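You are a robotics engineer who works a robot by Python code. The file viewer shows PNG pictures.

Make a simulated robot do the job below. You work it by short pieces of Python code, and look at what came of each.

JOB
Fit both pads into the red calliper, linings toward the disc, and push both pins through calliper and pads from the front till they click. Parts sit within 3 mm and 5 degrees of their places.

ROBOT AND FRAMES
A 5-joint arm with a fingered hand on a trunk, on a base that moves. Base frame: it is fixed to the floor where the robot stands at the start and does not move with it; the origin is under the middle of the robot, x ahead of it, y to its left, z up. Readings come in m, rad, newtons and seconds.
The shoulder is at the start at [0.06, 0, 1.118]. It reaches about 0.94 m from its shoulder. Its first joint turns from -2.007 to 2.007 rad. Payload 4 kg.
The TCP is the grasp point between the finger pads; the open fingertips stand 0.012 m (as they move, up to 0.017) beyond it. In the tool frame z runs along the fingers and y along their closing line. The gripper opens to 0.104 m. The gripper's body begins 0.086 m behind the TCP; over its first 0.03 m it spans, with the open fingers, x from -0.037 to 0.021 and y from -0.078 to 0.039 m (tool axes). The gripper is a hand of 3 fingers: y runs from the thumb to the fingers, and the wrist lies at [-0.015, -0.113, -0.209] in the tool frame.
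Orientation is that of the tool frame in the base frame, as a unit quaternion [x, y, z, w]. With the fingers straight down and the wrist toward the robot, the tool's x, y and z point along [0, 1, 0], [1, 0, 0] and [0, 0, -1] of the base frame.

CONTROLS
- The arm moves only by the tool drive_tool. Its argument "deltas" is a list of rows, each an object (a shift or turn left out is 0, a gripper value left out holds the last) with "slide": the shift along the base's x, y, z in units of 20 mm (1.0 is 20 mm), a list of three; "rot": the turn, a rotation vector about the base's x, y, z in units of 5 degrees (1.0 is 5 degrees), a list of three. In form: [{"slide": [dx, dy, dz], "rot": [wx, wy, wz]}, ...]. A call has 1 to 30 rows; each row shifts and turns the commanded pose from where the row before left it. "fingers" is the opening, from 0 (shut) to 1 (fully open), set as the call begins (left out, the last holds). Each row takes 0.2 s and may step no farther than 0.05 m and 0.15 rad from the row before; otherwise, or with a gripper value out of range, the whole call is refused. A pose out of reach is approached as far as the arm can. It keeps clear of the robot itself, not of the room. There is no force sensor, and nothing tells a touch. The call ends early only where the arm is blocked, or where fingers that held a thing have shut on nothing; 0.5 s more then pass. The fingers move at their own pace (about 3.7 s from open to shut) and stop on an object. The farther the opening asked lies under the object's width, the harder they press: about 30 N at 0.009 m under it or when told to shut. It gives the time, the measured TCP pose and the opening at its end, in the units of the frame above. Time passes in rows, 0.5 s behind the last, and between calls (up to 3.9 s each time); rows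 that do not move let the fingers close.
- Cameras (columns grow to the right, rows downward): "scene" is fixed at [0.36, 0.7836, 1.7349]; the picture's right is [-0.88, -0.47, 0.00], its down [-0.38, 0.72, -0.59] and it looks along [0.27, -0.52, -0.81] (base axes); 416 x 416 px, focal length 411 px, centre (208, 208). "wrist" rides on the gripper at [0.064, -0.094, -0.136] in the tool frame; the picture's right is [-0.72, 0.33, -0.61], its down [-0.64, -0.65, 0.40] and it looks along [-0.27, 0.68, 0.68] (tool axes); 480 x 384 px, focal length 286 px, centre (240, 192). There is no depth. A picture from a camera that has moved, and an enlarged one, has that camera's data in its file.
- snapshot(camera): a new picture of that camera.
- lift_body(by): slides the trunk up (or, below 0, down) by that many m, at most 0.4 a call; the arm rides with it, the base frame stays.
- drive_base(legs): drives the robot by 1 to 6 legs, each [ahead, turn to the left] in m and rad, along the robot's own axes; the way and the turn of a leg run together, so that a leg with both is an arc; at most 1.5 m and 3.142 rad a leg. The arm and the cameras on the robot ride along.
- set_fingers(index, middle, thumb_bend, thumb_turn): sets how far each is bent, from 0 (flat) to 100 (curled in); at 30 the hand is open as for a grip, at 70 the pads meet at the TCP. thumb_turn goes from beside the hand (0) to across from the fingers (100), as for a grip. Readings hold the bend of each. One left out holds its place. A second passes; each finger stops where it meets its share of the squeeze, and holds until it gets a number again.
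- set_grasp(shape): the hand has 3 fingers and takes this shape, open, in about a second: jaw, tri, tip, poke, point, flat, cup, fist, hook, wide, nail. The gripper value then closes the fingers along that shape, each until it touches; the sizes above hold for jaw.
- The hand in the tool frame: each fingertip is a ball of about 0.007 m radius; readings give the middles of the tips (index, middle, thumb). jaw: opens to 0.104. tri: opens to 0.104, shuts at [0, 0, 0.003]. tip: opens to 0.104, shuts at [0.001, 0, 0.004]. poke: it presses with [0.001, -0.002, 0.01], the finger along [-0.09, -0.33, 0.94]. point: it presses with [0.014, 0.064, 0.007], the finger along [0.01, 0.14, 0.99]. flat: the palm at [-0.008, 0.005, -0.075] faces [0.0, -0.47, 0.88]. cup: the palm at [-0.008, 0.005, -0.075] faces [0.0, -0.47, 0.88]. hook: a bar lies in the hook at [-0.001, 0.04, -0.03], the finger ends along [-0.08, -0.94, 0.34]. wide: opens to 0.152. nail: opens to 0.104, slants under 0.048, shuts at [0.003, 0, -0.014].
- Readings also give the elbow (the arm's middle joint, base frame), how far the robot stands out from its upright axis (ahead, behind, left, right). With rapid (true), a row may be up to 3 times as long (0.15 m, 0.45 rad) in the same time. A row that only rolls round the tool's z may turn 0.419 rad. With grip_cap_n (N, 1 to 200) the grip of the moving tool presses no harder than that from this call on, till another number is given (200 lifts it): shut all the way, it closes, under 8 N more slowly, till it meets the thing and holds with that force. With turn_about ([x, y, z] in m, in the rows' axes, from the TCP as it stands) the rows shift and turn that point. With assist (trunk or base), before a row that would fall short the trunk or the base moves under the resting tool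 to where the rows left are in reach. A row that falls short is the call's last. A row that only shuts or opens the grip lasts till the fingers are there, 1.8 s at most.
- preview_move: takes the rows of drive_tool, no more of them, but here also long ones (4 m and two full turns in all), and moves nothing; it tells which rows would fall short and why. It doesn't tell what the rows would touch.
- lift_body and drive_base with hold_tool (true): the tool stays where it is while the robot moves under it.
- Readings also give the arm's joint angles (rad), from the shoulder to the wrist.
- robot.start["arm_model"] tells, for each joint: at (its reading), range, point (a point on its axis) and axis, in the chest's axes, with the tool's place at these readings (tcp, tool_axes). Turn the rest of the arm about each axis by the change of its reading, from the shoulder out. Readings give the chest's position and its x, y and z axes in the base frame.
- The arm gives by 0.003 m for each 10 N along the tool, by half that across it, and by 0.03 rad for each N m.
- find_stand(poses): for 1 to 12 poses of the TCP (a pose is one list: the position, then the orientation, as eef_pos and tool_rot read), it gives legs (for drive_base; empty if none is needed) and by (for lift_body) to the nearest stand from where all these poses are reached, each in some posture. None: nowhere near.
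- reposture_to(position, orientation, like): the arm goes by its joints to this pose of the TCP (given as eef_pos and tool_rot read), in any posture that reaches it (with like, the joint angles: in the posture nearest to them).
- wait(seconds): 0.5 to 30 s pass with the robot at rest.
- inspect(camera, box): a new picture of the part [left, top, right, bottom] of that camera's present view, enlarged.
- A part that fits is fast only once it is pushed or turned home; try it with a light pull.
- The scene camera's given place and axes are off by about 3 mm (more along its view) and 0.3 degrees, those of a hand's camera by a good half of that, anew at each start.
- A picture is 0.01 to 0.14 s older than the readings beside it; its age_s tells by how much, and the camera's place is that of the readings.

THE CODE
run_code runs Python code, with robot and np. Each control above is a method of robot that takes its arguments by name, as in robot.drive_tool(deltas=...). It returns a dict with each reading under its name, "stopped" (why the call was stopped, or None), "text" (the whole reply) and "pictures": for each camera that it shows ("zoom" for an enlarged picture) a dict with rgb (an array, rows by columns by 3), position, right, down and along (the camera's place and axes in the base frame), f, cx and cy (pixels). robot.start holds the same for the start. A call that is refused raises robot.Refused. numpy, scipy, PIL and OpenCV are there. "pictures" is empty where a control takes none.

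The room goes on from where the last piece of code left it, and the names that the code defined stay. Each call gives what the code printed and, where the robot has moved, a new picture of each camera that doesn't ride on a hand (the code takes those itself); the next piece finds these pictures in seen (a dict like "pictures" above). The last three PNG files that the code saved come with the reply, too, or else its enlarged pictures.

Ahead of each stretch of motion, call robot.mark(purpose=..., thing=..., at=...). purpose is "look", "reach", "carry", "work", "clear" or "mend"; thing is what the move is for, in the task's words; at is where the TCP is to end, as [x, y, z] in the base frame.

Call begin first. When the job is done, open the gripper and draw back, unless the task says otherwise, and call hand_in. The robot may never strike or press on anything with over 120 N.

Request:
begin()

```text
The code runs in /workdir/runs/start0.
time: 0.0
eef_pos: [0.2964, 0.016, 0.9565]
tool_rot: [0.675, 0.674, -0.212, -0.212]
opening: 0.1035
shape: jaw
bend: [30.0, 30.0, 30.0, 97.0]
fingertips: [[0.0064, 0.0576, 0.0035], [-0.0109, 0.0595, 0.0038], [-0.0008, -0.059, 0.0015]]
joint angles: [0.002, -0.037, 0.0, 2.55, 0.0, 0.59, 0.0]
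elbow: [0.0868, 0.0012, 1.4615]
trunk travel left (down, up): [-0.631, 0.359]
robot x, y, heading: [-0.0007, -0.0015, -0.0]
stands out: [0.383, 0.286, 0.326, 0.326]
chest position: [-0.0004, -0.0006, 1.118]
chest axes: [[1.0, 0.0, 0.0], [0.0, 1.0, -0.0001], [0.0, 0.0001, 1.0]]
at 0 s; pictures: scene
```

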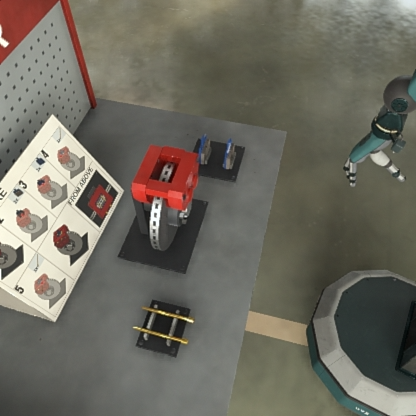

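```python
from PIL import Image
import json
print(robot.start.keys())
print(robot.start['arm_model'])
def save(p,name,scale=1):
    im=Image.fromarray(np.asarray(p['rgb']).astype(np.uint8))
    if scale!=1: im=im.resize((int(im.width*scale),int(im.height*scale)),Image.LANCZOS)
    im.save(name)
def cam(p): return {k:v for k,v in p.items() if k!='rgb'}
r=robot.inspect(camera='scene',box=[0,110,130,330]);Zb=r['pictures']['zoom'];save(Zb,'board.png',2);print(cam(Zb),Zb['rgb'].shape)
r=robot.inspect(camera='scene',box=[115,130,255,280]);Zc=r['pictures']['zoom'];save(Zc,'cal.png',2);print(cam(Zc),Zc['rgb'].shape)
r=robot.snapshot(camera='wrist');W0=r['pictures']['wrist'];save(W0,'w.png',2);print(cam(W0))
```

```text
dict_keys(['stopped', 'text', 'time', 'eef_pos', 'tool_rot', 'opening', 'shape', 'bend', 'fingertips', 'joint angles', 'elbow', 'trunk travel left (down, up)', 'robot x, y, heading', 'stands out', 'chest position', 'chest axes', 'pictures', 'arm_model'])
{'at': [0.00087, -0.03613, 0.0, 2.5508, 0.0, 0.59079, 0.00017], 'range': [[-1.95477, 1.95477], [-0.31416, 2.70526], [0.0, 0.0], [0.03491, 2.56563], [0.0, 0.0], [-2.00713, 2.00713], [-3.00197, 3.00197]], 'point': [[0.06, -0.0001, -0.0999], [0.06, -0.0001, 0.0001], [0.0563, -0.0001, 0.1018], [0.0851, -0.0001, 0.3406], [0.1819, -0.0002, 0.2706], [0.3234, -0.0003, 0.0753], [0.3259, -0.0003, 0.0054]], 'axis': [[0.0, 0.0001, -1.0], [0.0009, 1.0, 0.0001], [0.0, 0.0, 0.0], [0.0009, 1.0, 0.0001], [0.0, 0.0, 0.0], [0.0009, 1.0, 0.0001], [0.0363, 0.0, -0.9993]], 'slides': [False, False, False, False, False, False, False], 'tcp': [0.2967, 0.0148, -0.1612], 'tool_axes': [[0.001, 1.0, 0.0001], [0.8199, -0.0008, -0.5725], [-0.5725, 0.0006, -0.8199]]}
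{'position': array([0.36  , 0.7836, 1.7349]), 'right': array([-0.8844, -0.4668,  0.    ]), 'down': array([-0.378 ,  0.716 , -0.5869]), 'along': array([ 0.274 , -0.519 , -0.8097]), 'f': 777.8, 'cx': 393.3, 'cy': 185.3, 'age_s': 0.081} (416, 416, 3)
{'position': array([0.36  , 0.7836, 1.7349]), 'right': array([-0.8844, -0.4668,  0.    ]), 'down': array([-0.378 ,  0.716 , -0.5869]), 'along': array([ 0.274 , -0.519 , -0.8097]), 'f': 1140.8, 'cx': 271.8, 'cy': 216.3, 'age_s': 0.081} (416, 416, 3)
{'position': array([0.2972, 0.0783, 1.1211]), 'right': array([ 0.6183, -0.7196,  0.3159]), 'down': array([-0.767 , -0.6402,  0.0431]), 'along': array([ 0.1713, -0.2689, -0.9478]), 'f': 286.1, 'cx': 240.0, 'cy': 192.0, 'age_s': 0.022}
at 0 s; pictures: board.png, cal.png, w.png
```

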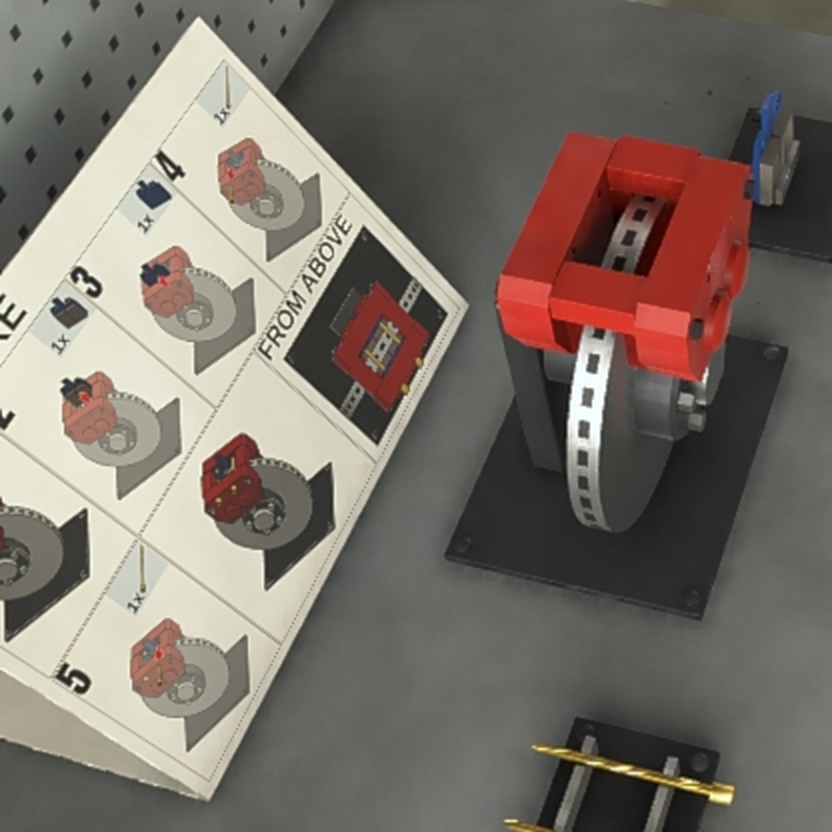

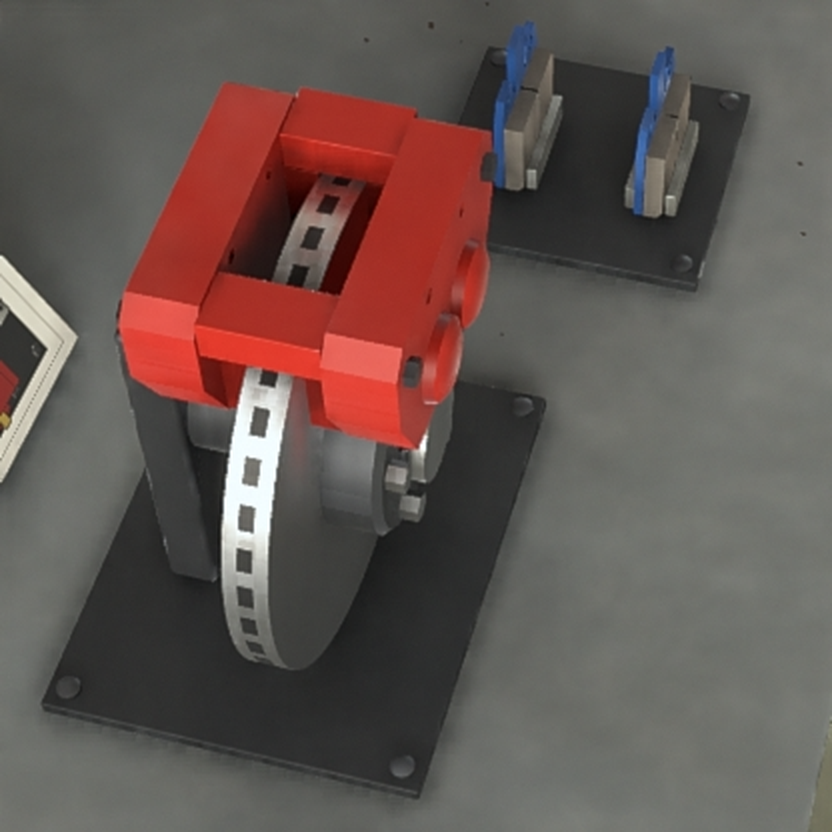

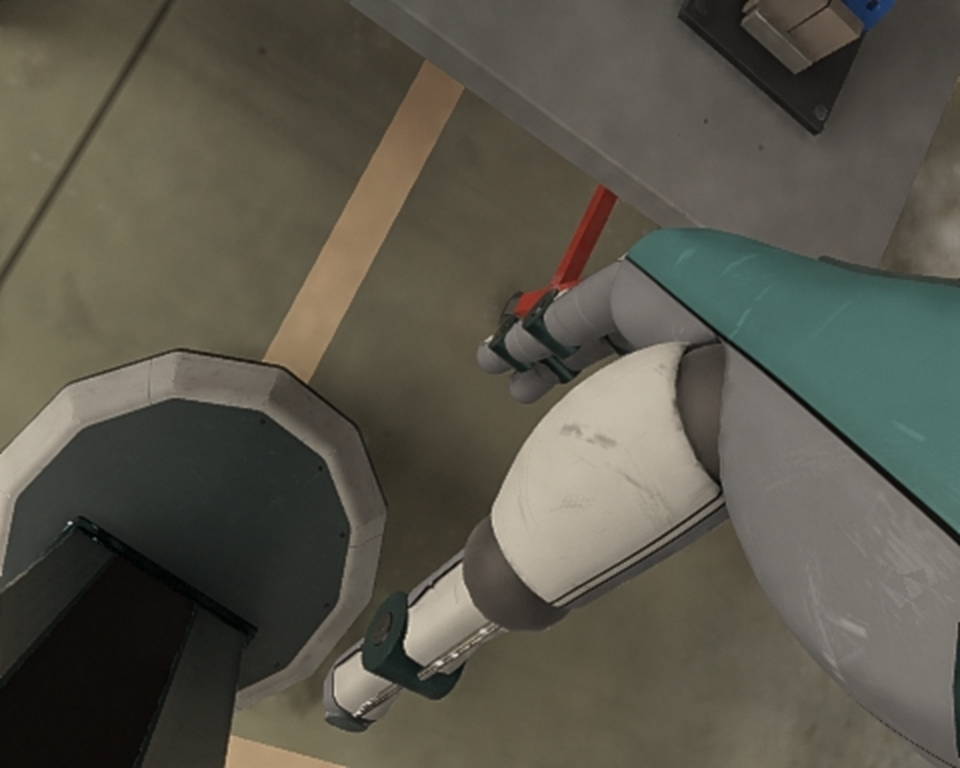

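```python
r=robot.inspect(camera='scene',box=[60,160,130,230]);Z=r['pictures']['zoom'];save(Z,'board2.png',2)
r=robot.inspect(camera='scene',box=[183,120,253,190]);Zp=r['pictures']['zoom'];save(Zp,'pads.png',2);print(cam(Zp))
r=robot.inspect(camera='scene',box=[129,293,199,363]);Zn=r['pictures']['zoom'];save(Zn,'pins.png',2);print(cam(Zn))
```

```text
{'position': array([0.36  , 0.7836, 1.7349]), 'right': array([-0.8844, -0.4668,  0.    ]), 'down': array([-0.378 ,  0.716 , -0.5869]), 'along': array([ 0.274 , -0.519 , -0.8097]), 'f': 2444.6, 'cx': 148.6, 'cy': 523.0, 'age_s': 0.081}
{'position': array([0.36  , 0.7836, 1.7349]), 'right': array([-0.8844, -0.4668,  0.    ]), 'down': array([-0.378 ,  0.716 , -0.5869]), 'along': array([ 0.274 , -0.519 , -0.8097]), 'f': 2444.6, 'cx': 469.5, 'cy': -505.1, 'age_s': 0.081}
at 0 s; pictures: board2.png, pads.png, pins.png
```

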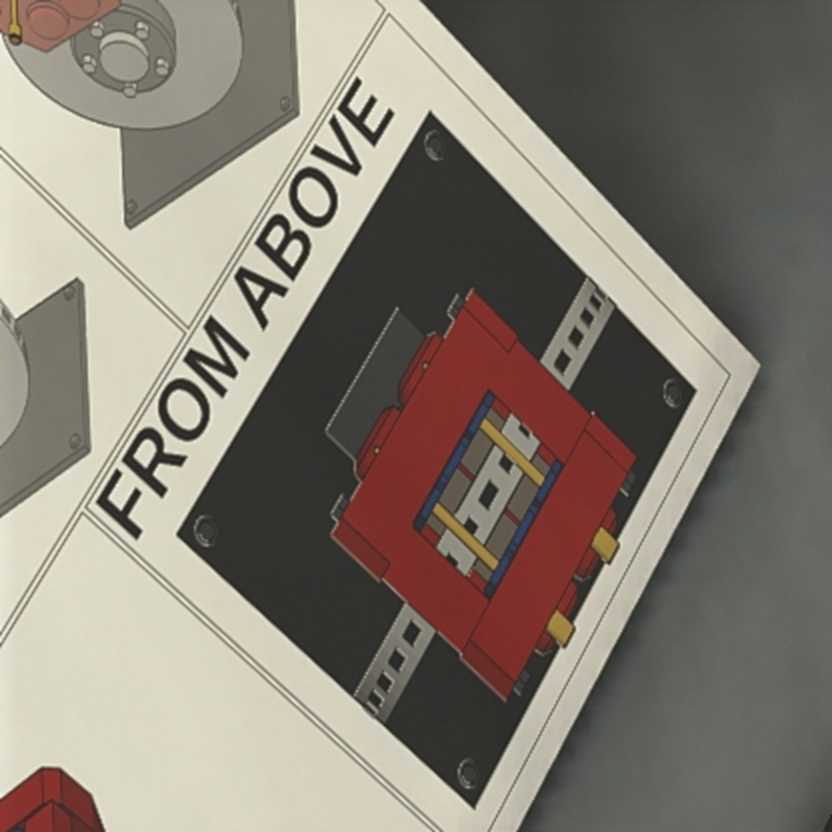

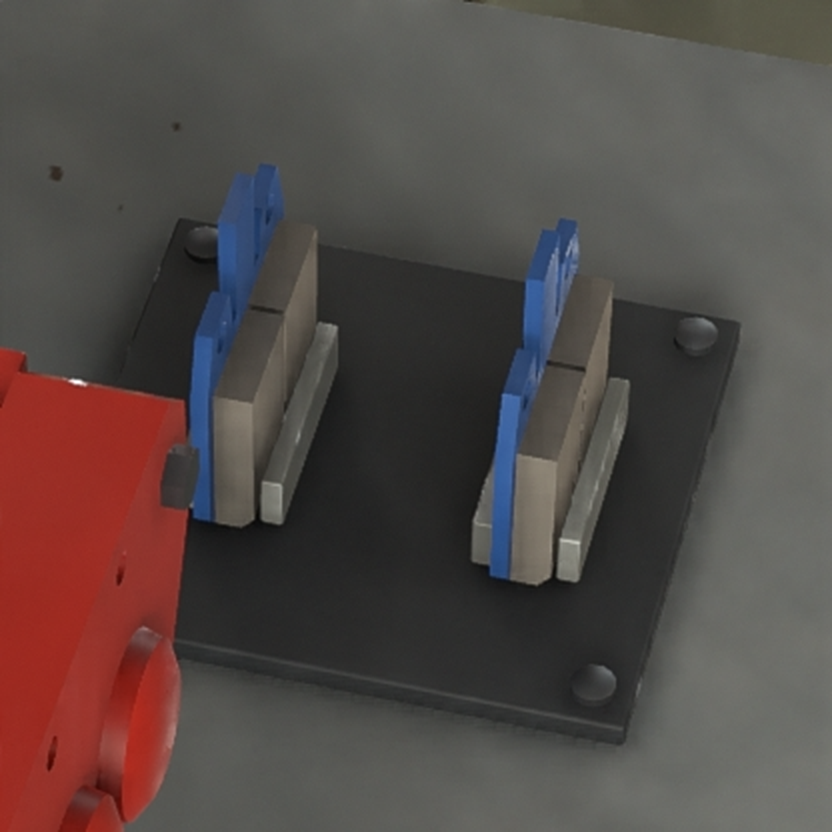

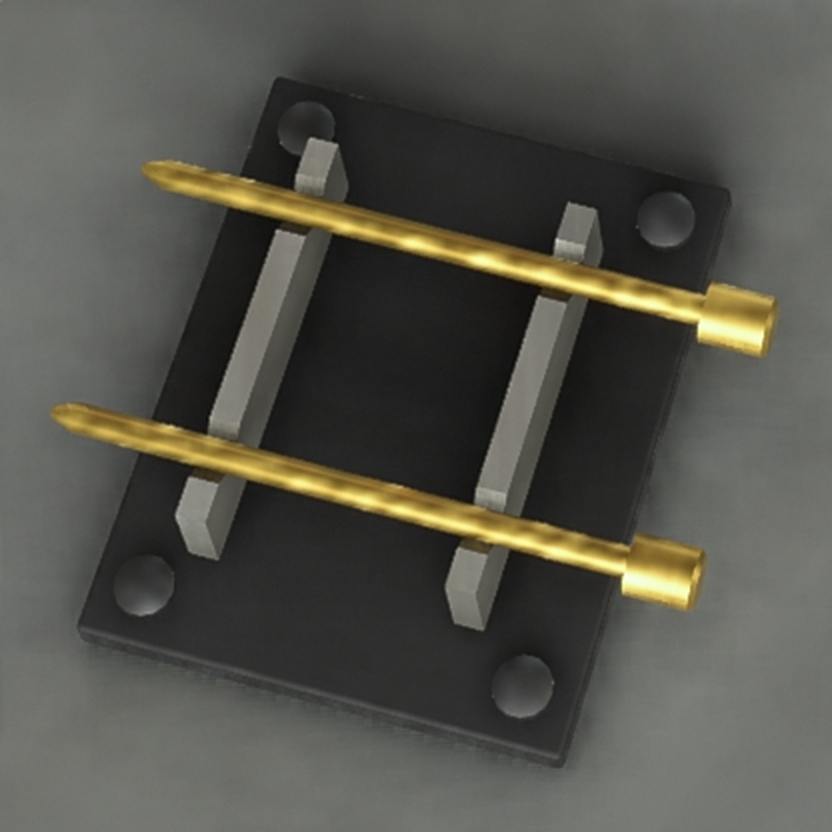

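```python
import cv2
ims=[]
for b in ([0,190,70,260],[15,150,85,220],[35,115,105,185],[15,245,85,315]):
    r=robot.inspect(camera='scene',box=b);ims.append(r['pictures']['zoom']['rgb'])
Image.fromarray(np.vstack([np.hstack(ims[:2]),np.hstack(ims[2:])])).resize((1248,1248),Image.LANCZOS).save('steps.png')
r=robot.inspect(camera='scene',box=[130,140,200,210]);Zc2=r['pictures']['zoom'];save(Zc2,'cal2.png',2.5);print(cam(Zc2))
```

```text
{'position': array([0.36  , 0.7836, 1.7349]), 'right': array([-0.8844, -0.4668,  0.    ]), 'down': array([-0.378 ,  0.716 , -0.5869]), 'along': array([ 0.274 , -0.519 , -0.8097]), 'f': 2444.6, 'cx': 463.5, 'cy': 404.1, 'age_s': 0.081}
at 0 s; pictures: steps.png, cal2.png
```

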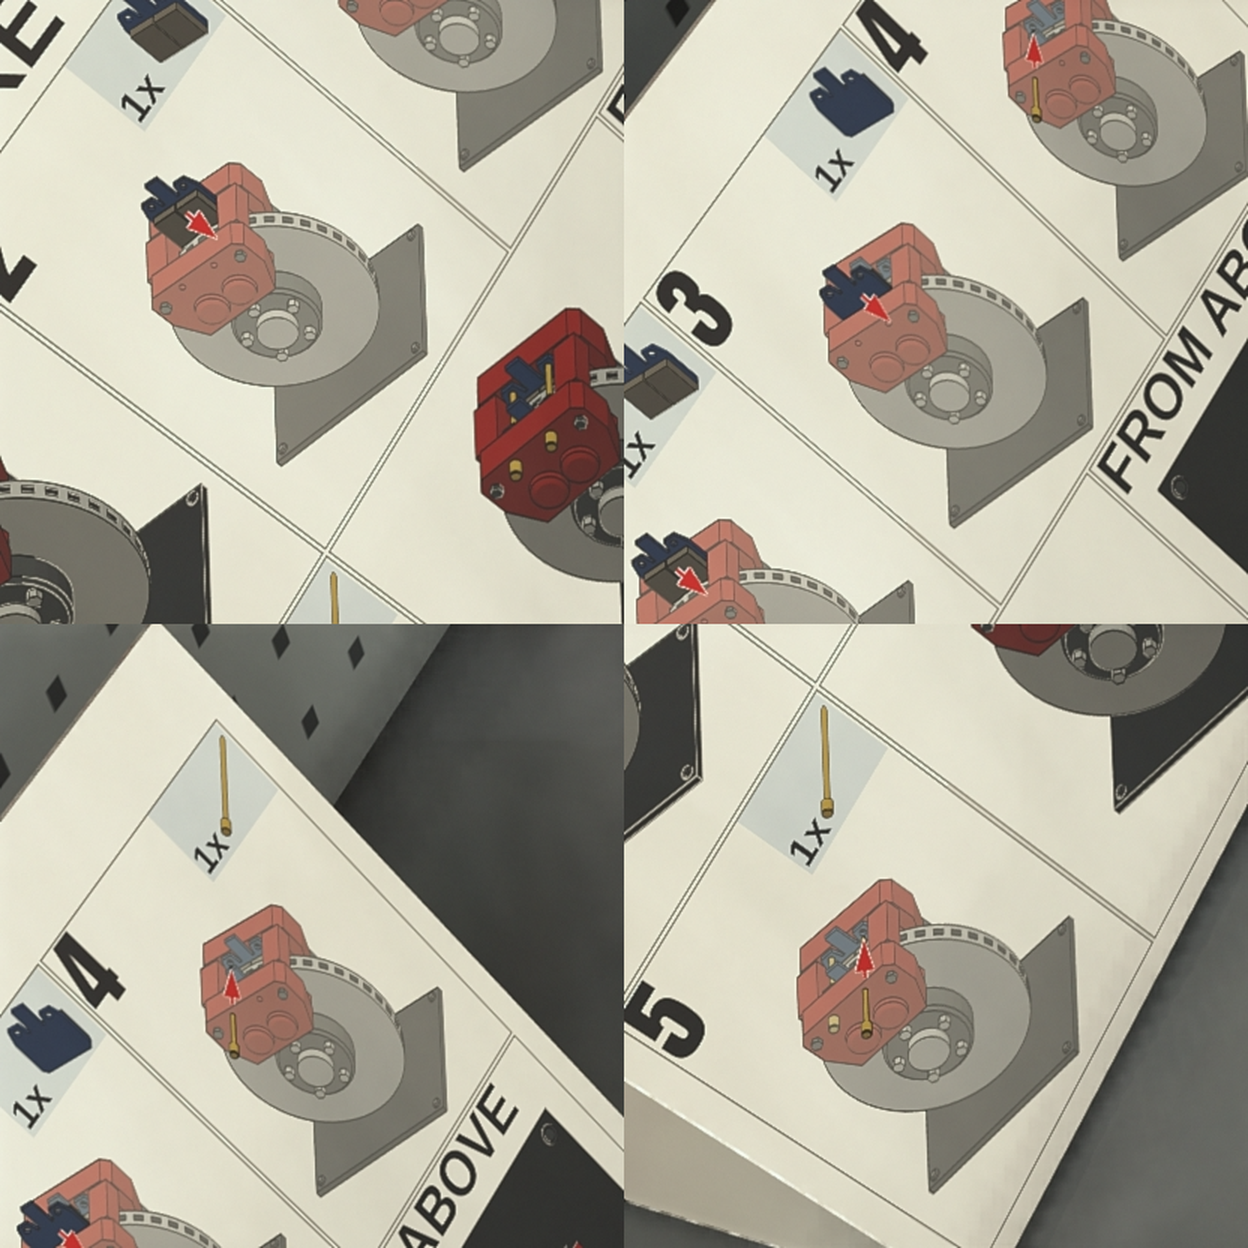

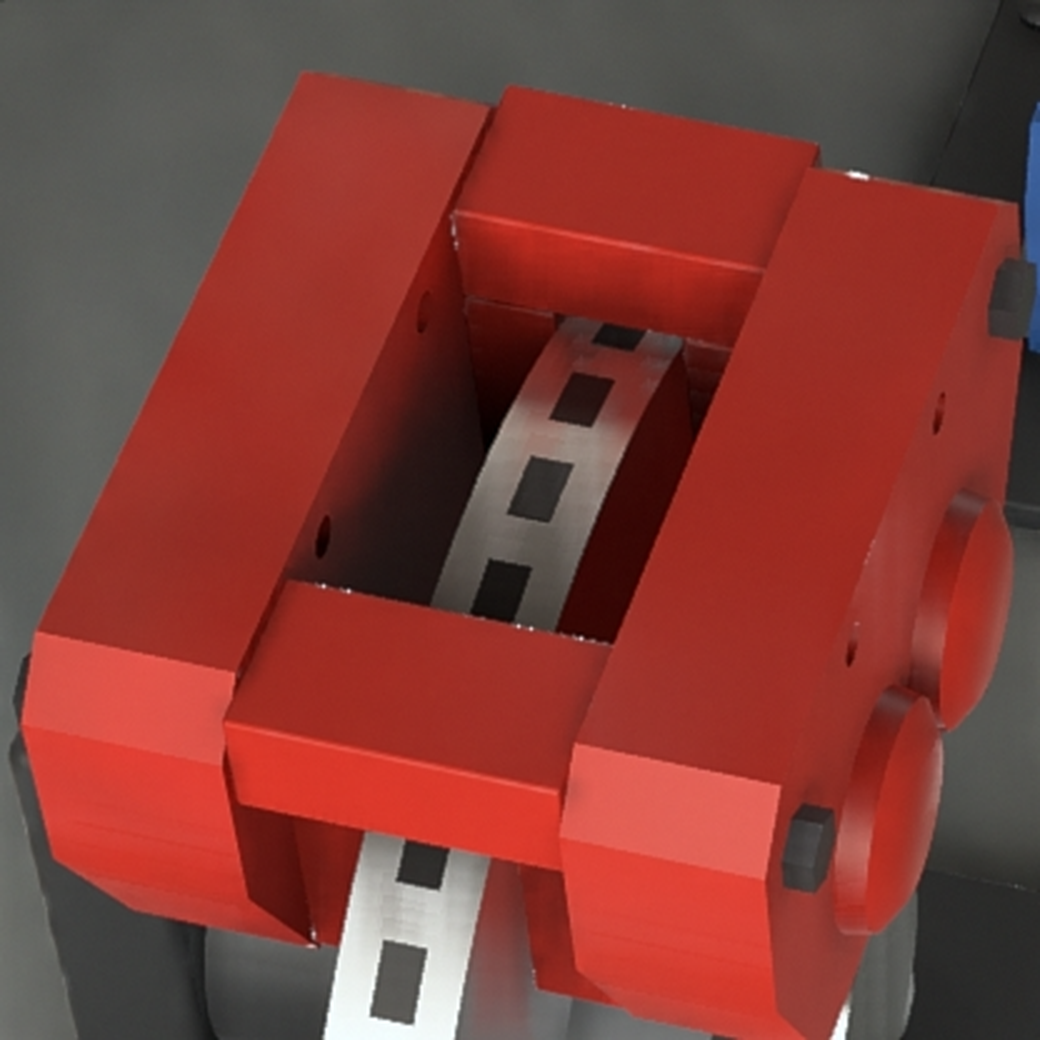

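```python
r=robot.inspect(camera='wrist',box=[330,0,455,100]);Wz=r['pictures']['zoom'];save(Wz,'wz.png',2);print(cam(Wz),Wz['rgb'].shape)
r=robot.inspect(camera='scene',box=[215,125,295,205]);Zq=r['pictures']['zoom'];save(Zq,'zq.png',2);print(cam(Zq))
r=robot.inspect(camera='scene',box=[326,105,416,195]);Zh=r['pictures']['zoom'];save(Zh,'zh.png',2);print(cam(Zh))
print(robot.start['text'])
```

```text
{'position': array([0.2972, 0.0783, 1.1211]), 'right': array([ 0.6183, -0.7196,  0.3159]), 'down': array([-0.767 , -0.6402,  0.0431]), 'along': array([ 0.1713, -0.2689, -0.9478]), 'f': 1098.4, 'cx': -345.6, 'cy': 737.3, 'age_s': 0.022} (384, 480, 3)
{'position': array([0.36  , 0.7836, 1.7349]), 'right': array([-0.8844, -0.4668,  0.    ]), 'down': array([-0.378 ,  0.716 , -0.5869]), 'along': array([ 0.274 , -0.519 , -0.8097]), 'f': 2139.0, 'cx': -36.4, 'cy': 431.6, 'age_s': 0.081}
{'position': array([0.36  , 0.7836, 1.7349]), 'right': array([-0.8844, -0.4668,  0.    ]), 'down': array([-0.378 ,  0.716 , -0.5869]), 'along': array([ 0.274 , -0.519 , -0.8097]), 'f': 1901.4, 'cx': -545.4, 'cy': 476.1, 'age_s': 0.081}
time: 0.0
eef_pos: [0.2964, 0.016, 0.9565]
tool_rot: [0.675, 0.674, -0.212, -0.212]
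opening: 0.1035
shape: jaw
bend: [30.0, 30.0, 30.0, 97.0]
fingertips: [[0.0064, 0.0576, 0.0035], [-0.0109, 0.0595, 0.0038], [-0.0008, -0.059, 0.0015]]
joint angles: [0.002, -0.037, 0.0, 2.55, 0.0, 0.59, 0.0]
elbow: [0.0868, 0.0012, 1.4615]
trunk travel left (down, up): [-0.631, 0.359]
robot x, y, heading: [-0.0007, -0.0015, -0.0]
stands out: [0.383, 0.286, 0.326, 0.326]
chest position: [-0.0004, -0.0006, 1.118]
chest axes: [[1.0, 0.0, 0.0], [0.0, 1.0, -0.0001], [0.0, 0.0001, 1.0]]
at 0 s; pictures: wz.png, zq.png, zh.png
```

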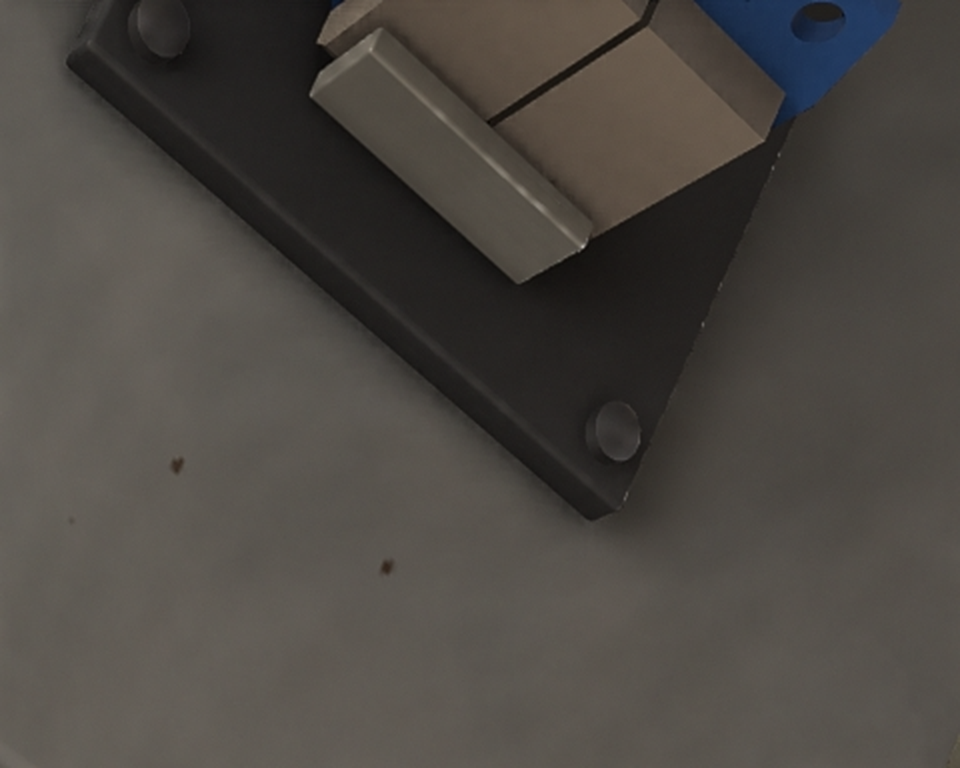

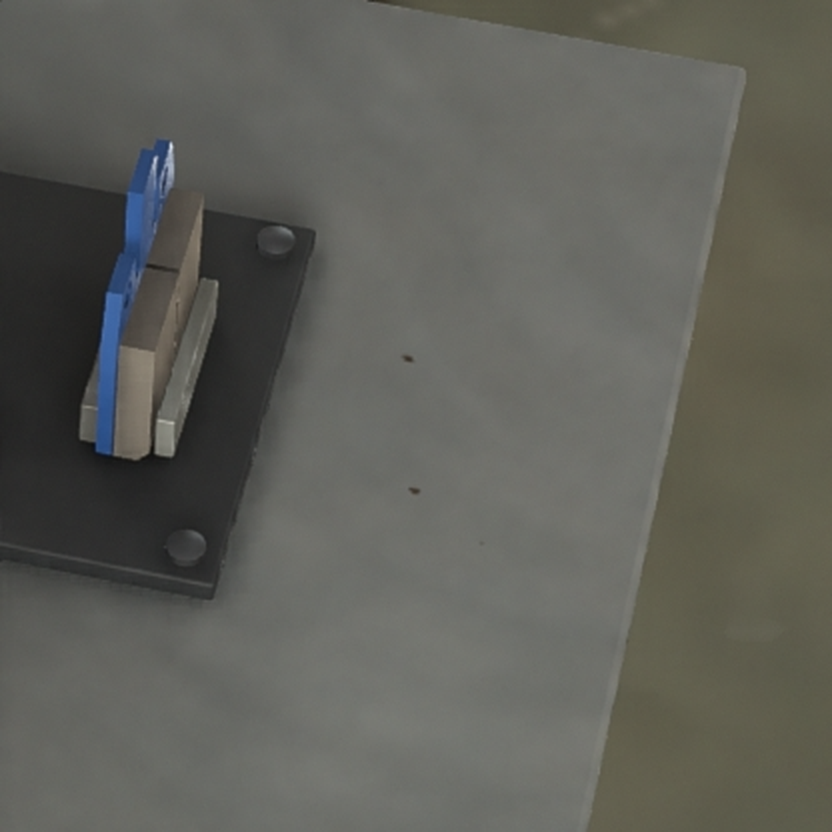

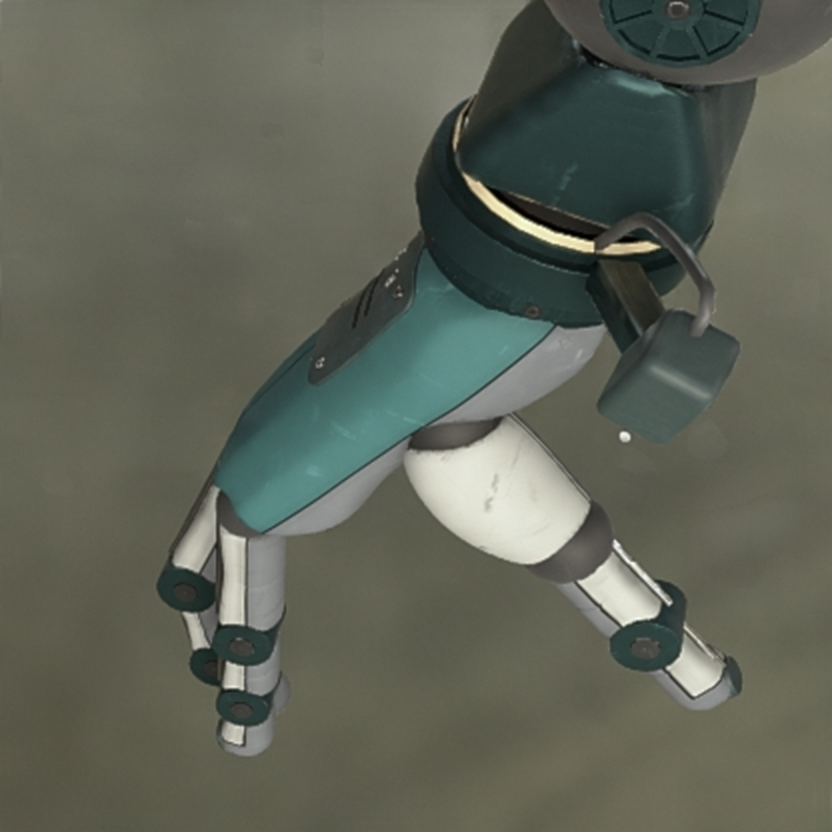

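```python
np.set_printoptions(precision=4,suppress=True,linewidth=160)
from scipy.spatial.transform import Rotation as Rot
def ray(p,uv,s=2):
    u,v=uv[0]/s,uv[1]/s
    d=np.array(p['along'])+np.array(p['right'])*(u-p['cx'])/p['f']+np.array(p['down'])*(v-p['cy'])/p['f']
    return np.array(p['position'],float),d/np.linalg.norm(d)
def tri(*rays):
    A=np.zeros((3,3));b=np.zeros(3)
    for o,d in rays:
        M=np.eye(3)-np.outer(d,d);A+=M;b+=M@o
    x=np.linalg.solve(A,b)
    return x,np.array([np.linalg.norm(np.cross(x-o,d)) for o,d in rays])
def onz(p,uv,z,s=2):
    o,d=ray(p,uv,s);return o+d*(z-o[2])/d[2]
def onplane(p,uv,p0,n,s=2):
    o,d=ray(p,uv,s);return o+d*((np.array(p0)-o)@n)/(d@n)
def proj(p,X,s=1):
    q=np.array(X)-p['position'];z=q@p['along']
    return np.stack([(q@p['right'])/z*p['f']+p['cx'],(q@p['down'])/z*p['f']+p['cy']],-1)*s
for n,a,b in [('spot1',(387,567),(408,358.5)),('spot2',(177,465),(414.5,490.5)),('spot3',(71.5,521),(481.5,543)),('boltR',(618,431),(275.5,239)),('boltL',(165,27),(186,545)),('cornerR',(622,509),(315,231)),('lining top R',(766,139),(204,196)),('groove top',(646,24),(178,270)),('rail top R',(586,247),(218,282))]:
    print(n,*tri(ray(Wz,a),ray(Zq,b)))
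```

```text
spot1 [ 0.6488 -0.0803  0.7605] [0.0006 0.0006]
spot2 [ 0.6252 -0.0321  0.7606] [0.0006 0.0006]
spot3 [ 0.5993 -0.0227  0.7604] [0.0006 0.0006]
boltR [ 0.7028 -0.098   0.7707] [0.0006 0.0006]
boltL [0.6737 0.0264 0.7702] [0.0009 0.0009]
cornerR [ 0.6946 -0.1102  0.7679] [0.0011 0.0011]
lining top R [ 0.7132 -0.0629  0.8166] [0.0011 0.0011]
groove top [ 0.7068 -0.0318  0.8159] [0.0006 0.0006]
rail top R [ 0.706  -0.0616  0.7842] [0.001 0.001]
at 0 s; pictures: none, as the robot has not moved
```

```python
S0=robot.start['pictures']['scene']
def hd(a,b): d=b-a; return np.degrees(np.arctan2(d[1],d[0])),np.linalg.norm(d)
zt=0.7605
print('table edge');a=onz(Zq,(745,70),zt);b=onz(Zq,(588,830),zt);c=onz(Zq,(370,1),zt);print(a,b,c,hd(a,b),hd(a,c))
print('pad rack');P=[onz(Zp,uv,zt+.008) for uv in [(740,322),(625,730),(180,218)]];print(P,hd(P[0],P[1]),hd(P[0],P[2]))
print('cal plate');P=[onz(Zc,uv,zt+.008) for uv in [(546,398),(419,790),(43,703)]];print(P,hd(P[0],P[1]),hd(P[1],P[2]))
print('pin rack');P=[onz(Zn,uv,zt+.008) for uv in [(729,188),(562,757),(78,627),(277,76)]];print(P,hd(P[0],P[1]),hd(P[1],P[2]),hd(P[0],P[3]),hd(P[3],P[2]))
for z in (0.98,1.0,1.02):
    P=[onz(Zc2,uv,z,2.5) for uv in [(302,71),(491,106),(812,167),(1001,202),(37,632),(235,672),(577,743),(780,785)]]
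    print(z,np.array(P),hd(P[3],P[0]),hd(P[7],P[4]),hd(P[0],P[4]),hd(P[3],P[7]),hd(P[6],P[5]))
for z in (0.79,0.80):
    P=[onz(Zn,uv,z) for uv in [(143,171),(772,326),(52,412),(701,580)]];print(z,np.array(P),hd(P[1],P[0]),hd(P[3],P[2]))
```

```text
table edge
[ 0.6033 -0.2466  0.7605] [0.5298 0.0615 0.7605] [ 0.7245 -0.2193  0.7605] (np.float64(103.4185481579871), np.float64(0.3167219727370019)) (np.float64(12.690363439114975), np.float64(0.12421188581126653))
pad rack
[array([ 0.6941, -0.1086,  0.7685]), array([0.6594, 0.0366, 0.7685]), array([ 0.8487, -0.0723,  0.7685])] (np.float64(103.42391244662939), np.float64(0.14926437556226307)) (np.float64(13.225333362999805), np.float64(0.15884363608132476))
cal plate
[array([0.6965, 0.1436, 0.7685]), array([0.642 , 0.3749, 0.7685]), array([0.8252, 0.419 , 0.7685])] (np.float64(103.25319084675803), np.float64(0.23760704079241274)) (np.float64(13.54586723471134), np.float64(0.1884528309489744))
pin rack
[array([0.5823, 0.4558, 0.7685]), array([0.5544, 0.5716, 0.7685]), array([0.6512, 0.5944, 0.7685]), array([0.6784, 0.4786, 0.7685])] (np.float64(103.54389088506042), np.float64(0.11911292040817034)) (np.float64(13.264648869657544), np.float64(0.09940457195952257)) (np.float64(13.35022682759953), np.float64(0.0988007342429377)) (np.float64(103.25336421638673), np.float64(0.11896393766635166))
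0.98 [[0.8385 0.1923 0.98  ]
 [0.8055 0.1842 0.98  ]
 [0.7499 0.1711 0.98  ]
 [0.7176 0.1632 0.98  ]
 [0.8087 0.3174 0.98  ]
 [0.7763 0.3095 0.98  ]
 [0.7208 0.2965 0.98  ]
 [0.6883 0.2889 0.98  ]] (np.float64(13.520300861130353), np.float64(0.12432892813479218)) (np.float64(13.314366780827608), np.float64(0.1237523336992117)) (np.float64(103.38550915811105), np.float64(0.1285975741146431)) (np.float64(103.12961169844647), np.float64(0.12904501140412653)) (np.float64(13.202325968469864), np.float64(0.05700710954135315))
1.0 [[0.8258 0.2079 1.    ]
 [0.7937 0.2001 1.    ]
 [0.7395 0.1873 1.    ]
 [0.7082 0.1796 1.    ]
 [0.7969 0.3297 1.    ]
 [0.7653 0.3221 1.    ]
 [0.7112 0.3094 1.    ]
 [0.6796 0.302  1.    ]] (np.float64(13.520300861130298), np.float64(0.1210350103142917)) (np.float64(13.314366780827589), np.float64(0.12047369192681229)) (np.float64(103.38550915811103), np.float64(0.1251905646004123)) (np.float64(103.1296116984464), np.float64(0.12562614767637112)) (np.float64(13.202325968469939), np.float64(0.05549678739162863))
1.02 [[0.8132 0.2236 1.02  ]
 [0.7819 0.216  1.02  ]
 [0.7292 0.2035 1.02  ]
 [0.6987 0.1961 1.02  ]
 [0.785  0.3421 1.02  ]
 [0.7542 0.3347 1.02  ]
 [0.7017 0.3223 1.02  ]
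 [0.6709 0.3151 1.02  ]] (np.float64(13.520300861130357), np.float64(0.11774109249379117)) (np.float64(13.314366780827555), np.float64(0.11719505015441298)) (np.float64(103.38550915811103), np.float64(0.12178355508618136)) (np.float64(103.12961169844641), np.float64(0.12220728394861582)) (np.float64(13.202325968469987), np.float64(0.053986465241903994))
0.79 [[0.6844 0.5155 0.79  ]
 [0.5557 0.4842 0.79  ]
 [0.6727 0.5658 0.79  ]
 [0.5433 0.5349 0.79  ]] (np.float64(13.642805661620903), np.float64(0.132454981406361)) (np.float64(13.423412213524605), np.float64(0.13306707982394086))
0.8 [[0.681  0.5183 0.8   ]
 [0.5536 0.4874 0.8   ]
 [0.6694 0.5681 0.8   ]
 [0.5414 0.5375 0.8   ]] (np.float64(13.642805661620873), np.float64(0.13105319305408714)) (np.float64(13.42341221352465), np.float64(0.13165881355424108))
at 0 s; pictures: none, as the robot has not moved
```

```python
TH=np.radians(13.35)
RT=Rot.from_euler('z',TH).as_matrix()
U,V,Zw=RT[:,0],RT[:,1],RT[:,2]
def T(x): return np.asarray(x)@RT   # base->table
def B(x): return np.asarray(x)@RT.T
def onu(p,uv,u,s=2): return T(onplane(p,uv,U*u,U,s))
def onv(p,uv,v,s=2): return T(onplane(p,uv,V*v,V,s))
def onzt(p,uv,z,s=2): return T(onz(p,uv,z,s))
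print('scene cam',T(S0['position']))
print('rack',[onzt(Zp,uv,zt+.008) for uv in [(740,322),(625,730),(180,218)]])
print('near pad bottom',[onzt(Zp,uv,zt+.008) for uv in [(491,575),(509,578),(538,584),(558,578),(577,582),(472,560)]])
print('far pad bottom',[onzt(Zp,uv,zt+.008) for uv in [(195,517),(213,520),(243,526),(263,520),(281,523)]])
print('groove',T(tri(ray(Wz,(646,24)),ray(Zq,(178,270)))[0]),'lining R',T(tri(ray(Wz,(766,139)),ray(Zq,(204,196)))[0]))
print('hole R',T(tri(ray(Wz,(818,22)),ray(Zp,(567,268)))[0]))
vc=-0.1925
for uv in [(543,254.5),(237,198)]:
    c=onv(Zp,uv,vc);print('tab top',c)
print([onzt(Zp,uv,c[2]) for uv in [(541,229),(558,232),(528,277),(545,280),(236,173),(254,176),(219,220),(237,223)]])
for uv in [(547,287),(238,232)]:
    print('ears mid',onv(Zp,uv,vc))
print('cal plate',[onzt(Zc,uv,zt+.008) for uv in [(546,398),(419,790),(43,703)]])
for z in (1.028,):
    print(np.array([onzt(Zc2,uv,z,2.5) for uv in [(302,71),(491,106),(812,167),(1001,202),(37,632),(235,672),(577,743),(780,785)]]))
    print(np.array([onzt(Zc2,uv,z-.002,2.5) for uv in [(455,210),(767,271),(289,579),(614,644)]]))
uf=onzt(Zc2,(780,785),1.028,2.5)[0];ub=onzt(Zc2,(235,672),1.028,2.5)[0]
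print('holes',[onu(Zc2,uv,uf,2.5) for uv in [(939,412),(852,645)]],[onu(Zc2,uv,ub,2.5) for uv in [(424,312),(323,536)]])
print('pinrack',[onzt(Zn,uv,zt+.008) for uv in [(729,188),(562,757),(78,627),(277,76),(454,625),(483,631),(190,553),(218,560)]])
print('pins mid',onv(Zn,((143+52)/2,(171+412)/2-1.5),0.3685),onv(Zn,((772+701)/2,(326+580)/2-1.5),0.3685))
```

```text
scene cam [0.5312 0.6793 1.7349]
rack [array([ 0.6503, -0.2659,  0.7685]), array([ 0.6501, -0.1167,  0.7685]), array([ 0.8091, -0.2663,  0.7685])]
near pad bottom [array([ 0.6953, -0.1594,  0.7685]), array([ 0.6905, -0.1596,  0.7685]), array([ 0.6827, -0.1595,  0.7685]), array([ 0.678 , -0.1628,  0.7685]), array([ 0.6729, -0.1627,  0.7685]), array([ 0.7013, -0.1633,  0.7685])]
far pad bottom [array([ 0.7759, -0.1597,  0.7685]), array([ 0.771 , -0.1599,  0.7685]), array([ 0.7627, -0.1598,  0.7685]), array([ 0.7581, -0.1632,  0.7685]), array([ 0.7533, -0.1633,  0.7685])]
groove [ 0.6804 -0.1941  0.8159] lining R [ 0.6794 -0.2258  0.8166]
hole R [ 0.6905 -0.2173  0.8278]
tab top [ 0.6924 -0.1925  0.8545]
tab top [ 0.7722 -0.1925  0.8547]
[array([ 0.6949, -0.201 ,  0.8547]), array([ 0.6905, -0.2011,  0.8547]), array([ 0.6943, -0.1837,  0.8547]), array([ 0.6899, -0.1837,  0.8547]), array([ 0.7747, -0.2012,  0.8547]), array([ 0.77  , -0.2013,  0.8547]), array([ 0.7746, -0.1837,  0.8547]), array([ 0.7699, -0.1839,  0.8547])]
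ears mid [ 0.6909 -0.1925  0.8434]
ears mid [ 0.772  -0.1925  0.8427]
cal plate [array([ 0.7108, -0.0211,  0.7685]), array([0.7112, 0.2165, 0.7685]), array([0.8996, 0.2171, 0.7685])]
[[0.8393 0.0371 1.028 ]
 [0.8075 0.0369 1.028 ]
 [0.754  0.0369 1.028 ]
 [0.7229 0.0367 1.028 ]
 [0.8393 0.1575 1.028 ]
 [0.808  0.1574 1.028 ]
 [0.7546 0.1575 1.028 ]
 [0.7234 0.1576 1.028 ]]
[[0.8067 0.0582 1.026 ]
 [0.7551 0.0584 1.026 ]
 [0.807  0.1368 1.026 ]
 [0.7556 0.1366 1.026 ]]
holes [array([0.7234, 0.0725, 1.0171]), array([0.7234, 0.1212, 1.0174])] [array([0.808 , 0.0724, 1.0169]), array([0.808 , 0.1209, 1.0176])]
pinrack [array([0.6718, 0.309 , 0.7685]), array([0.6714, 0.4281, 0.7685]), array([0.7708, 0.4279, 0.7685]), array([0.7706, 0.309 , 0.7685]), array([0.6994, 0.4091, 0.7685]), array([0.6935, 0.4088, 0.7685]), array([0.7544, 0.4087, 0.7685]), array([0.7486, 0.4086, 0.7685])]
pins mid [0.7859 0.3685 0.7872] [0.6526 0.3685 0.7885]
at 0 s; pictures: none, as the robot has not moved
```

```python
from scipy.optimize import least_squares
AM=robot.start['arm_model']
R_m=np.array(AM['tool_axes']).T; R_m=Rot.from_matrix(R_m).as_matrix()
a_t=R_m.T@np.array(AM['axis'][6]);a_t/=np.linalg.norm(a_t)
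w_t=R_m.T@(np.array(AM['point'][5])-AM['tcp']);print(a_t,w_t)
Rz=lambda a:Rot.from_euler('z',a).as_matrix();Ry=lambda a:Rot.from_euler('y',a).as_matrix();Rx=lambda a:Rot.from_euler('x',a).as_matrix()
RD=np.array([[0,1,0],[1,0,0],[0,0,-1.]]).T
TILT=np.arctan2(a_t[1],a_t[2]);R0=Ry(TILT)@RD
J=[0,1,3,5,6]
def fk(q5):
    R=np.eye(3);t=np.zeros(3)
    for j,q in zip(J,q5):
        ax=np.array(AM['axis'][j]);ax=ax/np.linalg.norm(ax);p=np.array(AM['point'][j])
        Rj=Rot.from_rotvec(ax*(q-AM['at'][j])).as_matrix()
        t=t+R@(p-Rj@p);R=R@Rj
    return R@np.array(AM['tcp'])+t,R@R_m
def ik(p,R,base,h=1.118,q0=None):
    Rb=Rz(base[2]);pl=Rb.T@(p-np.array([base[0],base[1],h]));Rl=Rb.T@R
    if q0 is None:
        y,pi,ro=ypr(p,R,shoulder(base));q0=[-(y-base[2]),0.8,1.2,0.5,ro]
    f=lambda q:np.r_[fk(q)[0]-pl,0.2*Rot.from_matrix(fk(q)[1]@Rl.T).as_rotvec()]
    s=least_squares(f,q0);return s.x,np.linalg.norm(s.fun)
def shoulder(b): return np.array([b[0]+.06*np.cos(b[2]),b[1]+.06*np.sin(b[2])])
def pose(p,pitch,roll,sh):
    yaw=np.arctan2(p[1]-sh[1],p[0]-sh[0])
    for i in range(30):
        R=Rz(yaw)@Ry(-pitch)@Rz(-roll)@R0;w=p+R@w_t;yaw=np.arctan2(w[1]-sh[1],w[0]-sh[0])
    return R
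def ypr(p,R,sh):
    w=p+R@w_t;yaw=np.arctan2(w[1]-sh[1],w[0]-sh[0]);a=Rz(-yaw)@R@a_t
    pitch=np.arctan2(a[0],-a[2]);M=Ry(pitch)@Rz(-yaw)@R@R0.T
    return yaw,pitch,-np.arctan2(M[1,0]-M[0,1],M[0,0]+M[1,1])
def Rpad(phi,rev=False): return RT@(Rz(np.pi) if rev else np.eye(3))@Rx(phi)@RD
def slide_needed(p,R,b):
    # way along the base heading that puts the shoulder in the plane of the roll axis
    a=R@a_t;n=np.array([-a[1],a[0]]);w=(p+R@w_t)[:2];h=np.array([np.cos(b[2]),np.sin(b[2])])
    return ((w-shoulder(b))@n)/(h@n)
def adv(b,s): return np.array([b[0]+s*np.cos(b[2]),b[1]+s*np.sin(b[2]),b[2]])
for turn in (-58,-62,-66):
    t=np.radians(turn)
    p1=B([0.7727,-0.190,0.85]);R1=Rpad(0)
    bf=lambda L:np.array([L/t*np.sin(t),L/t*(1-np.cos(t)),t])
    L=least_squares(lambda L:[slide_needed(p1,R1,bf(L[0]))],[0.2]).x[0];b=bf(L)
    print('turn',turn,'L',L,'base',b,'sh',T(np.r_[shoulder(b),0]))
    for phi in (np.radians(7),np.radians(-7)):
      for n,p,R in [('pick1',p1,R1),('place1',B([.805,.099,1.13]),R1),('pick2',B([.6925,-.195,.85]),Rpad(phi,True)),('pick2up',B([.6925,-.195,.92]),Rpad(phi,True)),('place2',B([.757,.099,1.13]),Rpad(phi))]:
        s=slide_needed(p,R,b);bb=adv(b,s);print('  ',n,round(np.degrees(phi)),round(s,3),T(np.r_[shoulder(bb),0])[:2],*ik(p,R,bb))
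      Rpin=RT@Rz(-np.pi/2)@R0
      for n,p in [('pinL',B([.72,.393,.79])),('holeR',B([.715,.0725,1.017]))]: print('  ',n,*ik(p,Rpin,bb))
```

```text
[-0.      0.6019  0.7986] [-0.0151 -0.1135 -0.2092]
turn -58 L 0.22964950653004032 base [ 0.1924 -0.1066 -1.0123] sh [ 0.1818 -0.205   0.    ]
   pick1 7 0.0 [ 0.1818 -0.205 ] [-1.2453  0.7505  1.8356 -0.0901 -0.    ] 1.0373410616271105e-05
   place1 7 -0.305 [0.0842 0.084 ] [-1.2453  0.716   0.989   0.791   0.    ] 8.633844006912206e-06
   pick2 7 0.05 [ 0.1979 -0.2529] [-1.4055  1.0711  1.1739  1.5526 -2.9404] 2.380285308244512e-06
   pick2up 7 0.05 [ 0.1979 -0.2529] [-1.4055  0.948   1.193   1.6566 -2.9404] 2.6678925379985195e-06
   place2 7 -0.189 [ 0.1213 -0.0259] [-1.4056  0.4455  1.4349  0.6058  0.2012] 1.2864541900731305e-05
   pinL [-1.8268  1.5947  0.2146  1.3162  2.1538] 0.004388051048228699
   holeR [-1.3539  0.6779  1.3015  1.1625  1.6795] 9.812682154411239e-06
   pick1 -7 0.0 [ 0.1818 -0.205 ] [-1.2453  0.7505  1.8356 -0.0901 -0.    ] 1.0373410616271105e-05
   place1 -7 -0.305 [0.0842 0.084 ] [-1.2453  0.716   0.989   0.791   0.    ] 8.633844006912206e-06
   pick2 -7 -0.112 [ 0.1459 -0.0988] [-1.085   1.2653  0.769   1.7633  2.9404] 7.935714413369179e-06
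   pick2up -7 -0.112 [ 0.1459 -0.0988] [-1.085   1.1479  0.7943  1.8553  2.9404] 8.674291627739759e-06
   place2 -7 -0.435 [0.0428 0.2067] [-1.085   0.7211  0.9795  0.7856 -0.2012] 4.942513505327716e-06
   pinL [-1.4695  1.4037  0.5926  1.1456  1.7951] 1.2792795702345248e-05
   holeR [-0.993   1.1307  0.4792  1.532   1.3185] 9.98604015237941e-07
turn -62 L 0.2208844182949336 base [ 0.1802 -0.1083 -1.0821] sh [ 0.1655 -0.205   0.    ]
   pick1 7 -0.0 [ 0.1655 -0.205 ] [-1.3151  0.7803  1.7709 -0.0552 -0.    ] 1.2437361260318733e-05
   place1 7 -0.299 [0.09  0.084] [-1.3151  0.6924  1.0291  0.7745  0.    ] 1.0899858465996577e-05
   pick2 7 0.053 [ 0.1788 -0.2559] [-1.4753  1.1333  1.0467  1.6175 -2.9404] 2.35296942171445e-06
   pick2up 7 0.053 [ 0.1788 -0.2559] [-1.4753  1.0127  1.0678  1.7171 -2.9404] 2.5134943100063782e-06
   place2 7 -0.185 [ 0.1188 -0.0263] [-1.4754  0.4532  1.4232  0.6098  0.2012] 1.532783265524168e-05
   pinL [-1.8951  1.5948  0.2146  1.3105  2.1529] 0.005884321594175407
   holeR [-1.424   0.6859  1.2878  1.1681  1.6797] 1.119105071135157e-05
   pick1 -7 -0.0 [ 0.1655 -0.205 ] [-1.3151  0.7803  1.7709 -0.0552 -0.    ] 1.2437361260318733e-05
   place1 -7 -0.299 [0.09  0.084] [-1.3151  0.6924  1.0291  0.7745  0.    ] 1.0899858465996577e-05
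   pick2 -7 -0.111 [ 0.1374 -0.0974] [-1.1548  1.3146  0.6706  1.8125  2.9404] 7.684589184820147e-06
   pick2up -7 -0.111 [ 0.1374 -0.0974] [-1.1548  1.1961  0.7005  1.9009  2.9404] 8.31404375131819e-06
   place2 -7 -0.423 [0.0586 0.2042] [-1.1548  0.6571  1.0874  0.7416 -0.2012] 7.06376470949799e-06
   pinL [-1.5484  1.3141  0.7736  1.0542  1.8041] 1.4419760131738583e-05
   holeR [-1.0606  1.0057  0.7147  1.4215  1.3163] 2.1414827100812477e-06
turn -66 L 0.2134757659478797 base [ 0.1693 -0.1099 -1.1519] sh [ 0.1504 -0.205   0.    ]
   pick1 7 -0.0 [ 0.1504 -0.205 ] [-1.3849  0.8093  1.7086 -0.0219 -0.    ] 1.4498882778734579e-05
   place1 7 -0.294 [0.0961 0.084 ] [-1.3849  0.6683  1.0696  0.7581  0.    ] 1.322690143522485e-05
   pick2 7 0.055 [ 0.1606 -0.2589] [-1.5451  1.2035  0.9044  1.6896 -2.9404] 2.389998759704807e-06
   pick2up 7 0.055 [ 0.1606 -0.2589] [-1.5451  1.0843  0.9287  1.7845 -2.9404] 2.4317429030323175e-06
   place2 7 -0.182 [ 0.1169 -0.0266] [-1.5452  0.4592  1.4141  0.6129  0.2012] 1.780160628956954e-05
   pinL [-1.9638  1.5948  0.2146  1.306   2.1522] 0.00704782655097888
   holeR [-1.4939  0.6922  1.2771  1.1726  1.6798] 1.2582440148139502e-05
   pick1 -7 -0.0 [ 0.1504 -0.205 ] [-1.3849  0.8093  1.7086 -0.0219 -0.    ] 1.4498882778734579e-05
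   place1 -7 -0.294 [0.0961 0.084 ] [-1.3849  0.6683  1.0696  0.7581  0.    ] 1.322690143522485e-05
   pick2 -7 -0.111 [ 0.13   -0.0962] [-1.2246  1.3687  0.5628  1.8661  2.9404] 7.4637409694846715e-06
   pick2up -7 -0.111 [ 0.13   -0.0962] [-1.2246  1.2473  0.6007  1.9495  2.9404] 7.985317059810466e-06
   place2 -7 -0.414 [0.0739 0.2017] [-1.2246  0.6     1.1816  0.7046 -0.2012] 9.300288114060571e-06
   pinL [-1.6274  1.2492  0.9062  0.9865  1.8133] 1.6053803229539478e-05
   holeR [-1.1281  0.9226  0.8679  1.3513  1.314 ] 3.3281603176492754e-06
at 0 s; pictures: none, as the robot has not moved
```

```python
ST={'r':robot.start}
def cur():
    r=ST['r'];return np.array(r['eef_pos'],float),Rot.from_quat(r['tool_rot']).as_matrix()
def base():
    r=ST['r'];b=np.array(r['robot x, y, heading'],float);b[:2]=(b[:2]+np.array(r['chest position'][:2]))/2;return b
def SH(): return shoulder(base())
def rep(r):
    ST['r']=r;p,R=cur()
    print('t',r['time'],'stopped',r['stopped'],'| tcp(bench)',T(p),'ypr',np.degrees(ypr(p,R,SH()))-[13.35,0,0],'| open',r['opening'],r['bend'],'\n  q',r['joint angles'],'base',r['robot x, y, heading'],'chest',r['chest position'],'\n  tips',r['fingertips'])
    return r
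def rows_of(path):
    rows=[]
    for (p0,Ra),(p1,Rb) in zip(path[:-1],path[1:]):
        rows.append({'slide':((p1-p0)/0.02).tolist(),'rot':(np.degrees(Rot.from_matrix(Rb@Ra.T).as_rotvec())/5).tolist()})
    return rows
def ease(n):
    t=(np.arange(n)+.5)/n;w=np.minimum(1,np.minimum(t,1-t)/0.25);return np.r_[0,np.cumsum(w)/w.sum()]
def bez(P,s):
    P=[np.array(x,float) for x in P]
    while len(P)>1:P=[a*(1-s)+b*s for a,b in zip(P[:-1],P[1:])]
    return P[0]
def path_to(pts,pitch,roll,n,rs=lambda s:s):
    p0,Ra=cur();sh=SH();_,pi0,ro0=ypr(p0,Ra,sh);out=[(p0,Ra)]
    if pitch is None:pitch=pi0
    if roll is None:roll=ro0
    for s in ease(n)[1:]:
        p=bez([p0]+list(pts),s);k=rs(s);out.append((p,pose(p,pi0+(pitch-pi0)*k,ro0+(roll-ro0)*k,sh)))
    return out
def stat(rows): print('rows',len(rows),'max step',max(np.linalg.norm(r['slide']) for r in rows)*.02,'max rot',np.radians(max(np.linalg.norm(r['rot']) for r in rows)*5))
t=np.radians(-68)
bf=lambda L:np.array([0.025+L/t*np.sin(t),L/t*(1-np.cos(t)),t])
L=least_squares(lambda L:[slide_needed(p1,R1,bf(L[0]))],[0.2]).x[0];print(L,bf(L),T(np.r_[shoulder(bf(L)),0]))
pa=np.array([0.62,0.005,0.97])
rows=rows_of(path_to([pa],0,0,11));stat(rows)
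pv=robot.preview_move(deltas=rows);print(pv['text'])
robot.mark(purpose='reach',thing='rear pad',at=p1.tolist())
r=rep(robot.drive_tool(deltas=rows,fingers=0.3));print(r['text']);print(r['pictures'].keys())
W1=robot.snapshot(camera='wrist')['pictures']['wrist'];save(W1,'w.png',2)
```

```text
0.2019095816706149 [ 0.1827 -0.1064 -1.1868] [ 0.1623 -0.205   0.    ]
rows 11 max step 0.03917308131205334 max rot 0.00517043631633337
every row is in reach
fingertips at the last pose, as now bent (base frame): [[0.665, 0.01, 0.933], [0.665, -0.007, 0.932], [0.572, 0.005, 1.004]]
t 2.7 stopped None | tcp(bench) [ 0.6043 -0.139   0.9707] ypr [-14.3167  -0.1715  -0.0446] | open 0.0314 [58.0, 58.0, 58.0, 100.0] 
  q [0.021, 0.771, 0.0, 1.276, 0.0, 1.096, -0.005] base [-0.0007, -0.0015, -0.0] chest [-0.0005, -0.0006, 1.118] 
  tips [[0.006, 0.0232, 0.0034], [-0.0109, 0.0223, 0.0047], [-0.0005, -0.0227, 0.0031]]
time: 2.7
eef_pos: [0.6201, 0.0043, 0.9707]
tool_rot: [0.676, 0.665, -0.224, -0.227]
opening: 0.0314
shape: jaw
bend: [58.0, 58.0, 58.0, 100.0]
fingertips: [[0.006, 0.0232, 0.0034], [-0.0109, 0.0223, 0.0047], [-0.0005, -0.0227, 0.0031]]
joint angles: [0.021, 0.771, 0.0, 1.276, 0.0, 1.096, -0.005]
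elbow: [0.3255, -0.0041, 1.3366]
joints allow a turn about the tool's z of: [0.0, 0.0]
trunk travel left (down, up): [-0.631, 0.359]
robot x, y, heading: [-0.0007, -0.0015, -0.0]
stands out: [0.706, 0.286, 0.326, 0.326]
chest position: [-0.0005, -0.0006, 1.118]
chest axes: [[1.0, 0.0, 0.0001], [0.0, 1.0, 0.0], [-0.0001, 0.0, 1.0]]
dict_keys([])
at 3 s; pictures: scene, w.png
```

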